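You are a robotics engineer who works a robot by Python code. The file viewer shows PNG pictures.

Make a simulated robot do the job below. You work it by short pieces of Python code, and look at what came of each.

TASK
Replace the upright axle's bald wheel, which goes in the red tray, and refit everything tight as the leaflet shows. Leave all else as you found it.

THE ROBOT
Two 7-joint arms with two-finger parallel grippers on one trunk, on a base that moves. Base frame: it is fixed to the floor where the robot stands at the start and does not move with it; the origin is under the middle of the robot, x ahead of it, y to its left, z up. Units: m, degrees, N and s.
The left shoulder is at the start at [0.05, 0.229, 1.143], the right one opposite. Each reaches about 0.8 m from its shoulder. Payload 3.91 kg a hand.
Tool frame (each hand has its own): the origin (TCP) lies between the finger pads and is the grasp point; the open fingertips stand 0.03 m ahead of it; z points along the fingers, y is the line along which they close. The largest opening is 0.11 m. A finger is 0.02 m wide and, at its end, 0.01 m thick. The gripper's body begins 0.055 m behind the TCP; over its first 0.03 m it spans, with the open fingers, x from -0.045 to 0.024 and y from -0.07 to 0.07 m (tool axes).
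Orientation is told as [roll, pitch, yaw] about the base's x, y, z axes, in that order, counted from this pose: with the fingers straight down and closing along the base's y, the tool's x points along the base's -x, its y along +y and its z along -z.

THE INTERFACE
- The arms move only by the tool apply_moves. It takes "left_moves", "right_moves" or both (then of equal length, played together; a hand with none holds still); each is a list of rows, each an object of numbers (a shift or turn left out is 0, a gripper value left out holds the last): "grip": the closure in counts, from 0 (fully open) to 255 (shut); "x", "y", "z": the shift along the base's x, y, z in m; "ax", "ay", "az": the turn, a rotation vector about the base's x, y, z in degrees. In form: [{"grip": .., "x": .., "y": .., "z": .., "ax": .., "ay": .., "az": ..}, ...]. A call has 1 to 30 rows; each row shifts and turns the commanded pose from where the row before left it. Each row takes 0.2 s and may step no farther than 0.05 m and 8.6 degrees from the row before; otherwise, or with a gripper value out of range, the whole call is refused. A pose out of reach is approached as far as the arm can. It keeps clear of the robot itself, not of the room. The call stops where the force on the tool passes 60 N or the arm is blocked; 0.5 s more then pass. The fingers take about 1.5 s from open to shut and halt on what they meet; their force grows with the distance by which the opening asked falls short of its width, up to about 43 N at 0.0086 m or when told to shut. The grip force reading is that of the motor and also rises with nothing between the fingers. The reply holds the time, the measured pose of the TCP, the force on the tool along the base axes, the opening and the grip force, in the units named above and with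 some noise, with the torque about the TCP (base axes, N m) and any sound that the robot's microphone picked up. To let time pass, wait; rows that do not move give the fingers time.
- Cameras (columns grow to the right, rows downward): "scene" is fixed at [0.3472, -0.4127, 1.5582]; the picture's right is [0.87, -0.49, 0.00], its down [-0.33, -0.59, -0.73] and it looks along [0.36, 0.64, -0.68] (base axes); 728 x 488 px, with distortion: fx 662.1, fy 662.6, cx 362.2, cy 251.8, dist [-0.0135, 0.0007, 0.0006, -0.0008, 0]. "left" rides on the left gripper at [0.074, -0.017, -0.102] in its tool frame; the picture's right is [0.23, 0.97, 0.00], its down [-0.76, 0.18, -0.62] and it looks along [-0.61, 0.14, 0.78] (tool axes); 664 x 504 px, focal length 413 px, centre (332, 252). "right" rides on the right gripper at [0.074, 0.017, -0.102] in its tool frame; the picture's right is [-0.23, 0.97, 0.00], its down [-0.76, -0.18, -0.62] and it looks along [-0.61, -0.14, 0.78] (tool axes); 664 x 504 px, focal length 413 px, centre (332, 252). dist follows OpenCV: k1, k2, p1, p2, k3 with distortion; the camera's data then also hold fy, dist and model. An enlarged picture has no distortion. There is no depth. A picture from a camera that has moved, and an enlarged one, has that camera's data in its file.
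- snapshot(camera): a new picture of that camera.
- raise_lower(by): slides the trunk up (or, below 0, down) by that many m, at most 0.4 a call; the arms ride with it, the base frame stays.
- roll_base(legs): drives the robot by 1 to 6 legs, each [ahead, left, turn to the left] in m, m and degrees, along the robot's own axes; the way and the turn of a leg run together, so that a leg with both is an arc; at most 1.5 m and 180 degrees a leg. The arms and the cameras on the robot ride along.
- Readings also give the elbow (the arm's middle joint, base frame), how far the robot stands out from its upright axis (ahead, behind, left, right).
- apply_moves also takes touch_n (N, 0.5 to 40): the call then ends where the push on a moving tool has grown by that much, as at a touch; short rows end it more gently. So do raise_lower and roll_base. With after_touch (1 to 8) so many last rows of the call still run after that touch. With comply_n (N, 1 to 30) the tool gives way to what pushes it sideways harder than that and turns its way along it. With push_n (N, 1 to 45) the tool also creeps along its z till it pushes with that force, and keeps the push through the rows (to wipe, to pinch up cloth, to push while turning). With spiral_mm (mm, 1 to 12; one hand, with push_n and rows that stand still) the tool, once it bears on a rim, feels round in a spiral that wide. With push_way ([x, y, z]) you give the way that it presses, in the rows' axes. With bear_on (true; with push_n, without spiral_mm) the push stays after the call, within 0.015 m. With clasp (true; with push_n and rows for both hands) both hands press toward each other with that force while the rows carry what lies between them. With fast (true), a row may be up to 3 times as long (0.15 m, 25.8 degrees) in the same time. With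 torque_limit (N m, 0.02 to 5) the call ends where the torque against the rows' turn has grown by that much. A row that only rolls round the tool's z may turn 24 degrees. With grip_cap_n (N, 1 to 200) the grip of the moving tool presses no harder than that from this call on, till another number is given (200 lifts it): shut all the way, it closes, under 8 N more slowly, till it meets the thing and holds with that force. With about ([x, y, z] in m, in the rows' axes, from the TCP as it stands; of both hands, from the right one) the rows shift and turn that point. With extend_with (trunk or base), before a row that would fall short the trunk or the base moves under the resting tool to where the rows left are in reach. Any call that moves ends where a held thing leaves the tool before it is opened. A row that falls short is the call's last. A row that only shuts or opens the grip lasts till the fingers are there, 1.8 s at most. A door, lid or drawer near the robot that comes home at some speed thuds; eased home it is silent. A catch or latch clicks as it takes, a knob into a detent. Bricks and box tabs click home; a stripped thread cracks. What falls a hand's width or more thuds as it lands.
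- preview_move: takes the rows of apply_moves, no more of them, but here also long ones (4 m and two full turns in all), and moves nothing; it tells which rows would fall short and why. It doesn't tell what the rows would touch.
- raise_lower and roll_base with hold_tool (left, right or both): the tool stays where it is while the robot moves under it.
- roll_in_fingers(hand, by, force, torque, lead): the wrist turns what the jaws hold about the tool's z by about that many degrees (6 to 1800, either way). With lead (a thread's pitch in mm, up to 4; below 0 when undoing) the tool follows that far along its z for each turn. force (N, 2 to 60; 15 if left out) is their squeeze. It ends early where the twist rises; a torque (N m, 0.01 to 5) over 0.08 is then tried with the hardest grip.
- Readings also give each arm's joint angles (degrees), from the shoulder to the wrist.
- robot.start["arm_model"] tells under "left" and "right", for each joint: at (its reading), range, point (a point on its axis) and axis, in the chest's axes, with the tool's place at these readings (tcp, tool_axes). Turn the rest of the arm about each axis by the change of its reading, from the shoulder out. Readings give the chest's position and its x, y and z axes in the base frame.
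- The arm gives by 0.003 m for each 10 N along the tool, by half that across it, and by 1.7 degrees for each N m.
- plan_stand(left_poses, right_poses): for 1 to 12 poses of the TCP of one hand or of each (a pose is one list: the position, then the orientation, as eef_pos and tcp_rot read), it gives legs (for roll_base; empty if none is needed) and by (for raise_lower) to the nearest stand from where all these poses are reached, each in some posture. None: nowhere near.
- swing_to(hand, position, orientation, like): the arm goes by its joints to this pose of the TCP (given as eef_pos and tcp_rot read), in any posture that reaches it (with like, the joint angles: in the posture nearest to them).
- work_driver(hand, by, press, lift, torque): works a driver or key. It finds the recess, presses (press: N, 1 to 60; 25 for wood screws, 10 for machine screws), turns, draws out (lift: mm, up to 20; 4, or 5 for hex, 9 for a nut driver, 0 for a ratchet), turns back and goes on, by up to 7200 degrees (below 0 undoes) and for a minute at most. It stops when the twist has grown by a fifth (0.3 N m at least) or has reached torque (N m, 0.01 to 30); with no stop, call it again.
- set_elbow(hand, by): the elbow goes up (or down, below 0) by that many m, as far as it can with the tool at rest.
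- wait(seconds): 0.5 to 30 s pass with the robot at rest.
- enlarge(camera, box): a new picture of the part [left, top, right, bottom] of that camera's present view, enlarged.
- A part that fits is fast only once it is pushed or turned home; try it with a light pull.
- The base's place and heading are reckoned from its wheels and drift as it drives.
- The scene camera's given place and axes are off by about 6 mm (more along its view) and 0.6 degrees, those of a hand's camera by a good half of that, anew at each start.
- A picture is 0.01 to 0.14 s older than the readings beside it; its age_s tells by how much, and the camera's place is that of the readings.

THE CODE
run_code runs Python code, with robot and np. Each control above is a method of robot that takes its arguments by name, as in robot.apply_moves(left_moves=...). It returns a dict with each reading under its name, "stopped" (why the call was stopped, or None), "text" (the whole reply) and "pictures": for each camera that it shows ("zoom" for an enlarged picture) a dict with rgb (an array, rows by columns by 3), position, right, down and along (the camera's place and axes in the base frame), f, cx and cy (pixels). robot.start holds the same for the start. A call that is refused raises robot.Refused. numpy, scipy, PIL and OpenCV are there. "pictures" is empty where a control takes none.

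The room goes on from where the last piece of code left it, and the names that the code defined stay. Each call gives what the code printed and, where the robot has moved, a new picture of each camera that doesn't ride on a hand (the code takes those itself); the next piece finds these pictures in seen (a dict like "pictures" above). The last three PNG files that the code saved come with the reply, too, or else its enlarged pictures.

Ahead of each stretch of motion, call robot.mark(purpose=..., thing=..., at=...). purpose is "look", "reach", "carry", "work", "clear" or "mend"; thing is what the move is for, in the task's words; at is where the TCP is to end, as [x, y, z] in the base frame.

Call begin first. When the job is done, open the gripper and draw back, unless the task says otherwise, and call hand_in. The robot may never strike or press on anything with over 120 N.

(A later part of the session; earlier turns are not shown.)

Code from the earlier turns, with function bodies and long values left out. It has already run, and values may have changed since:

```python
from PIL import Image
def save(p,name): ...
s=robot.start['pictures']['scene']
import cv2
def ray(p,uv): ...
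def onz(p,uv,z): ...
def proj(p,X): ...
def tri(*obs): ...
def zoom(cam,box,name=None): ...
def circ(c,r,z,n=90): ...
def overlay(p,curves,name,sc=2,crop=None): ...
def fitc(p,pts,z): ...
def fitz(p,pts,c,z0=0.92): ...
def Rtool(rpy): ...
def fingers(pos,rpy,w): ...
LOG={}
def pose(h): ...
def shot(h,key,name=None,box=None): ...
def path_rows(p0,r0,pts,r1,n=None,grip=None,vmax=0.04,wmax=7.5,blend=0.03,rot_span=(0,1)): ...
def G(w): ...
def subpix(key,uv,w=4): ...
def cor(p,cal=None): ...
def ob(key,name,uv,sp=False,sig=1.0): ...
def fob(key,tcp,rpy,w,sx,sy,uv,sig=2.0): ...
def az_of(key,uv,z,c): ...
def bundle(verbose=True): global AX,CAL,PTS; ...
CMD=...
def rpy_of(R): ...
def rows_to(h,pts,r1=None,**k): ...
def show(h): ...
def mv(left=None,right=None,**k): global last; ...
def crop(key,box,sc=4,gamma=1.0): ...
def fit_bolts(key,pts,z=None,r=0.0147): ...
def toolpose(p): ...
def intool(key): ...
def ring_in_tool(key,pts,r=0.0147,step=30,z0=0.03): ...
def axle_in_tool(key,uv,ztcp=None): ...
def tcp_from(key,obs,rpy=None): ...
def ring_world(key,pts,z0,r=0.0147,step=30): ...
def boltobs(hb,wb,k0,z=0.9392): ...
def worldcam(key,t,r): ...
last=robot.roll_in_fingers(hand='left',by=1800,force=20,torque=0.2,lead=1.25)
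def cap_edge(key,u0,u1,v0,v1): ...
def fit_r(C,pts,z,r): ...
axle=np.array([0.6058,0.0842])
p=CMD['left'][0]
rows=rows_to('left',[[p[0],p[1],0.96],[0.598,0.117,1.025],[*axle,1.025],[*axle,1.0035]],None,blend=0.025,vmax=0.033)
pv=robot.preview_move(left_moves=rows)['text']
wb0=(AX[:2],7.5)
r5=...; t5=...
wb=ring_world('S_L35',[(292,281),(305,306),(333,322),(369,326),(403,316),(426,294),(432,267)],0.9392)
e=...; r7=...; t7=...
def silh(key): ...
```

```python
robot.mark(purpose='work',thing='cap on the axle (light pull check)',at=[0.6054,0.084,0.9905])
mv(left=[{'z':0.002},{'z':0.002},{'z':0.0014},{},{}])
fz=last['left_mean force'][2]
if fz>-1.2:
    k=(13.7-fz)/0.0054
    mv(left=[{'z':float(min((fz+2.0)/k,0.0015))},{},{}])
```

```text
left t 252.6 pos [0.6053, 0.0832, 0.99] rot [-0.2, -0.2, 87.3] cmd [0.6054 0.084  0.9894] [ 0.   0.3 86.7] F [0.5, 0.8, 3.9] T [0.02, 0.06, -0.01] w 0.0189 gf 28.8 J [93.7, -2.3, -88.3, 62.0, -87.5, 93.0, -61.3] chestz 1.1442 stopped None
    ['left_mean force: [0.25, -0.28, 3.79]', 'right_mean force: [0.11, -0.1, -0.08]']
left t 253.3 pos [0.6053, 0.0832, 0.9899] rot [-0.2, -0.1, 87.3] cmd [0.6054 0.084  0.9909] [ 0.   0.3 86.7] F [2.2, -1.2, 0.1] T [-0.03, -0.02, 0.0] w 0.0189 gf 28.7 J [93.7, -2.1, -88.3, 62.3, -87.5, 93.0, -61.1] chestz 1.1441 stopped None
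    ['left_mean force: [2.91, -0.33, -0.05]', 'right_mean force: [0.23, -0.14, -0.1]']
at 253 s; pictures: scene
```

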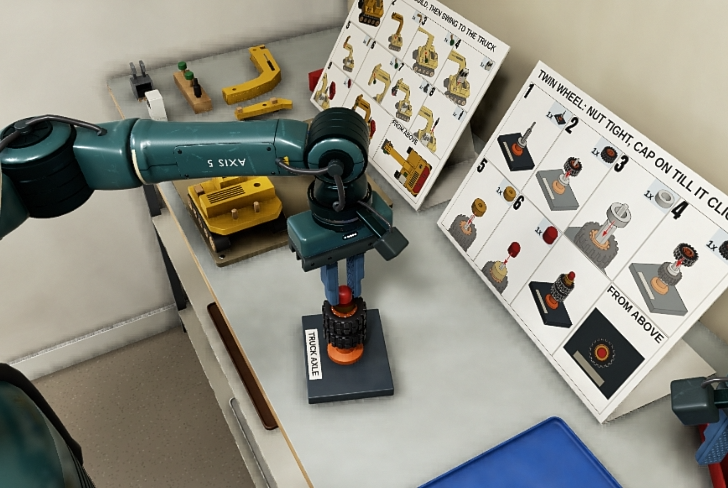

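```python
mv(left=[{'z':0.0008},{},{}])
shot('scene','S_L39',box=[290,245,400,335])
Image.fromarray(np.hstack([crop(k,[280,190,440,390],4,0.7) for k in ('S_L3','S_L39')])).save('a.png')
```

```text
left t 254.0 pos [0.6054, 0.0832, 0.99] rot [-0.1, -0.1, 87.3] cmd [0.6054 0.084  0.9917] [ 0.   0.3 86.7] F [-0.8, -0.5, -2.6] T [-0.02, 0.04, -0.03] w 0.0189 gf 28.6 J [93.8, -2.3, -88.3, 62.0, -87.4, 93.1, -61.2] chestz 1.1442 stopped None
    ['left_mean force: [0.42, -0.33, -1.79]', 'right_mean force: [0.08, 0.39, 0.06]']
at 254 s; pictures: scene, a.png
```

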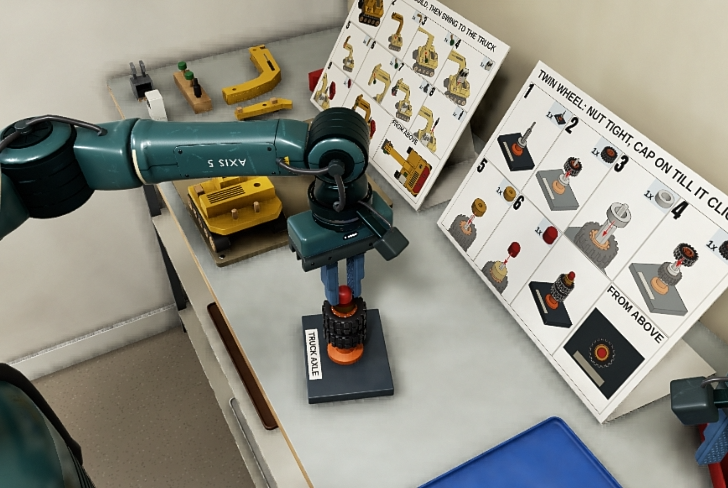

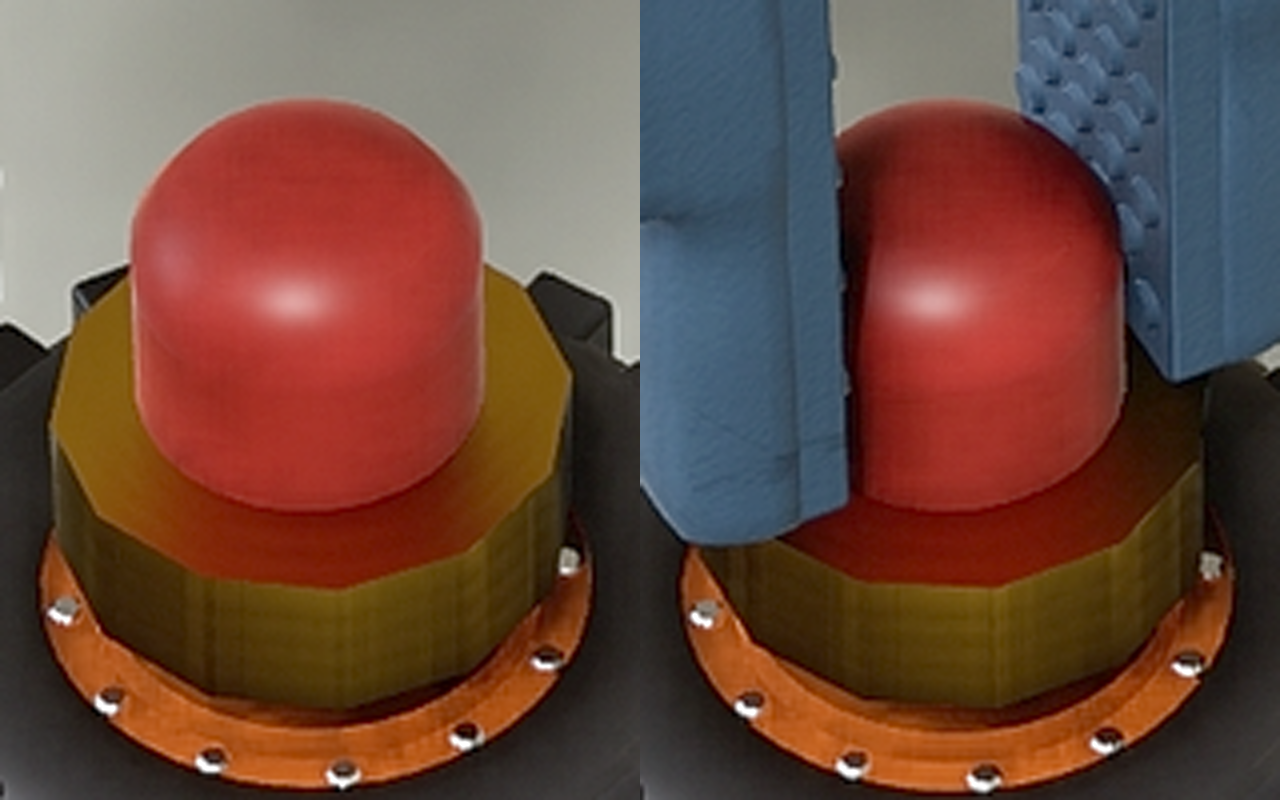

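```python
END=[0.44,0.24,1.09]
robot.mark(purpose='clear',thing='cap',at=END)
mv(left=[{'grip':G(0.046)}])
p=CMD['left'][0]
rows=rows_to('left',[[p[0],p[1],1.06],END],None,blend=0.03,grip=0)
pv=robot.preview_move(left_moves=rows)['text'];print(pv)
if pv.startswith('every'): mv(left=rows)
shot('scene','S_end',box=[285,275,415,410]);pe=shot('scene','S_endfull')
Image.fromarray(np.hstack([crop(k,[170,20,540,480],2,0.8) for k in ('ZS','S_end')])).save('a.png')
Image.fromarray(np.hstack([s['rgb'],pe['rgb']])).save('b.png')
shot('right','R_end','c.png',box=[350,110,620,310])
```

```text
left t 254.8 pos [0.6041, 0.0839, 0.9915] rot [-0.1, -0.1, 87.3] cmd [0.6054 0.084  0.9917] [ 0.   0.3 86.7] F [-0.6, -0.2, 0.5] T [0.01, -0.03, -0.01] w 0.0459 gf 0.0 J [93.9, -2.1, -88.3, 62.2, -87.4, 93.2, -61.1] chestz 1.1442 stopped None
    ['left_mean force: [0.42, -0.07, -0.96]', 'right_mean force: [-0.01, 0.32, -0.17]']
every row is in reach
left t 257.2 pos [0.4399, 0.2394, 1.0904] rot [-0.3, -0.1, 87.2] cmd [0.44 0.24 1.09] [ 0.   0.3 86.7] F [-0.4, 0.0, 0.2] T [-0.03, 0.0, -0.01] w 0.11 gf 0.0 J [105.3, 38.3, -85.1, 98.0, -75.9, 102.2, -63.9] chestz 1.1412 stopped None
at 257 s; pictures: scene, a.png, b.png, c.png
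```

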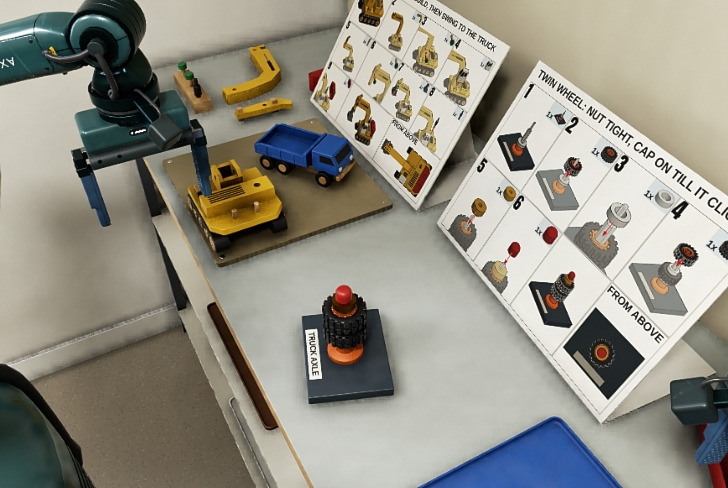

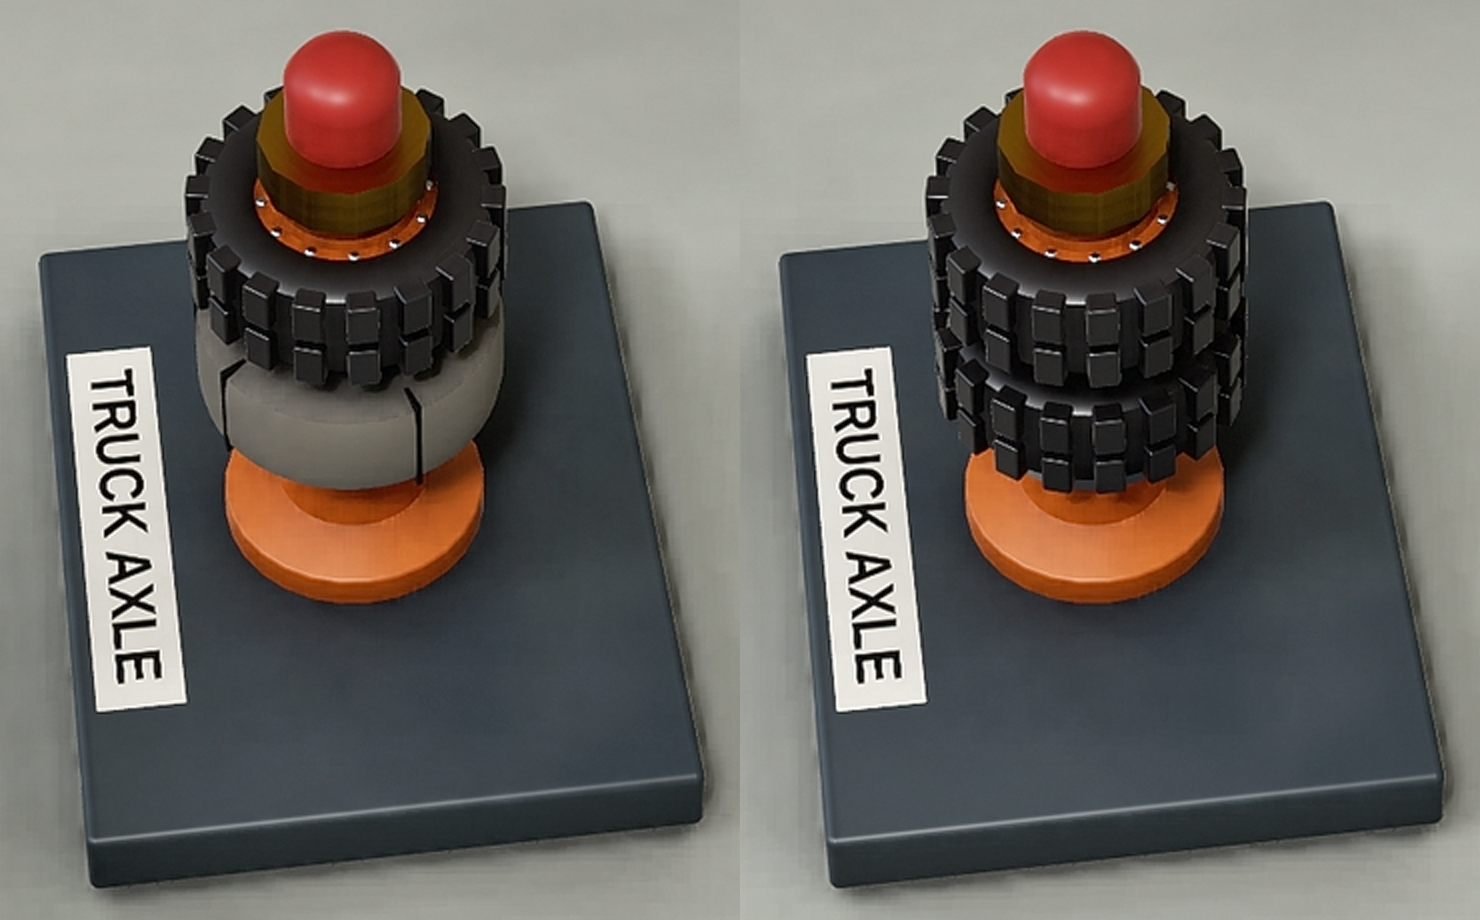

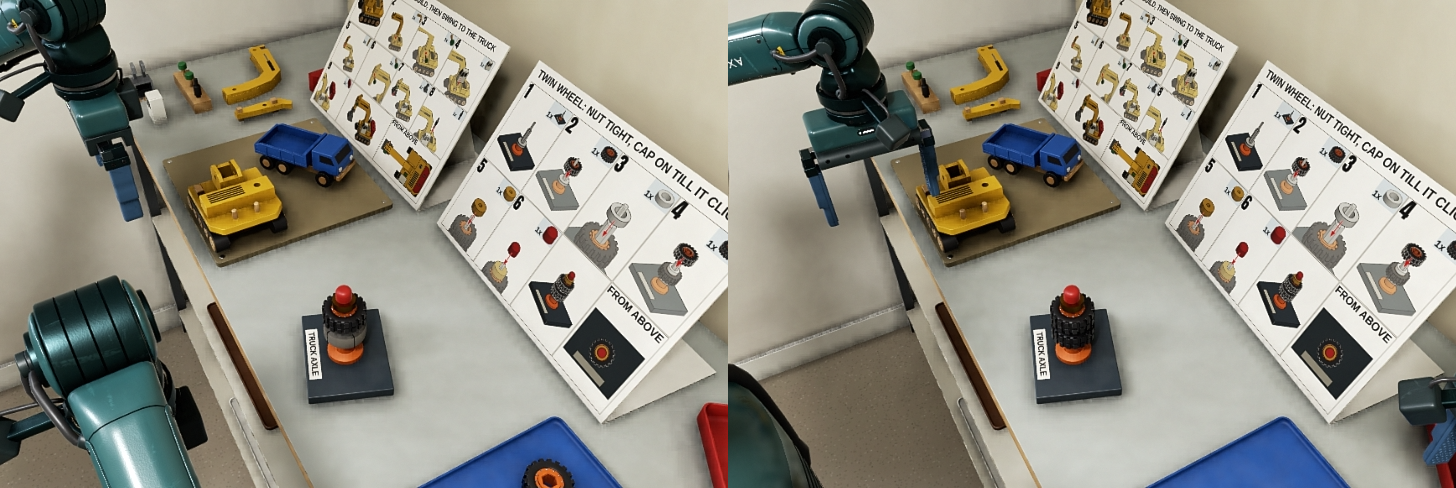

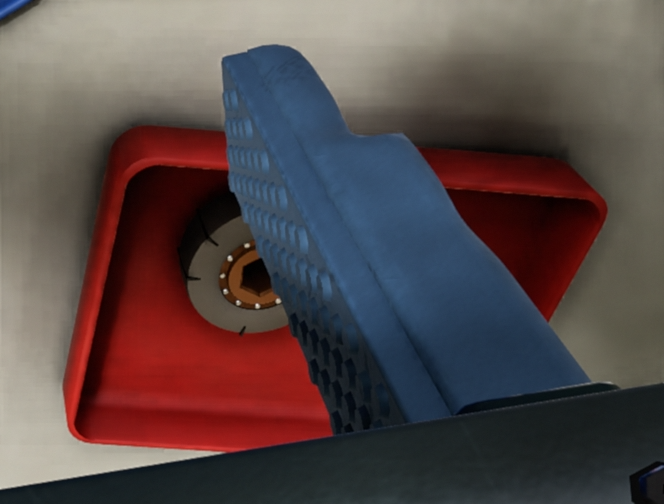

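Request:
hand_in()

```text
Handed in.
```

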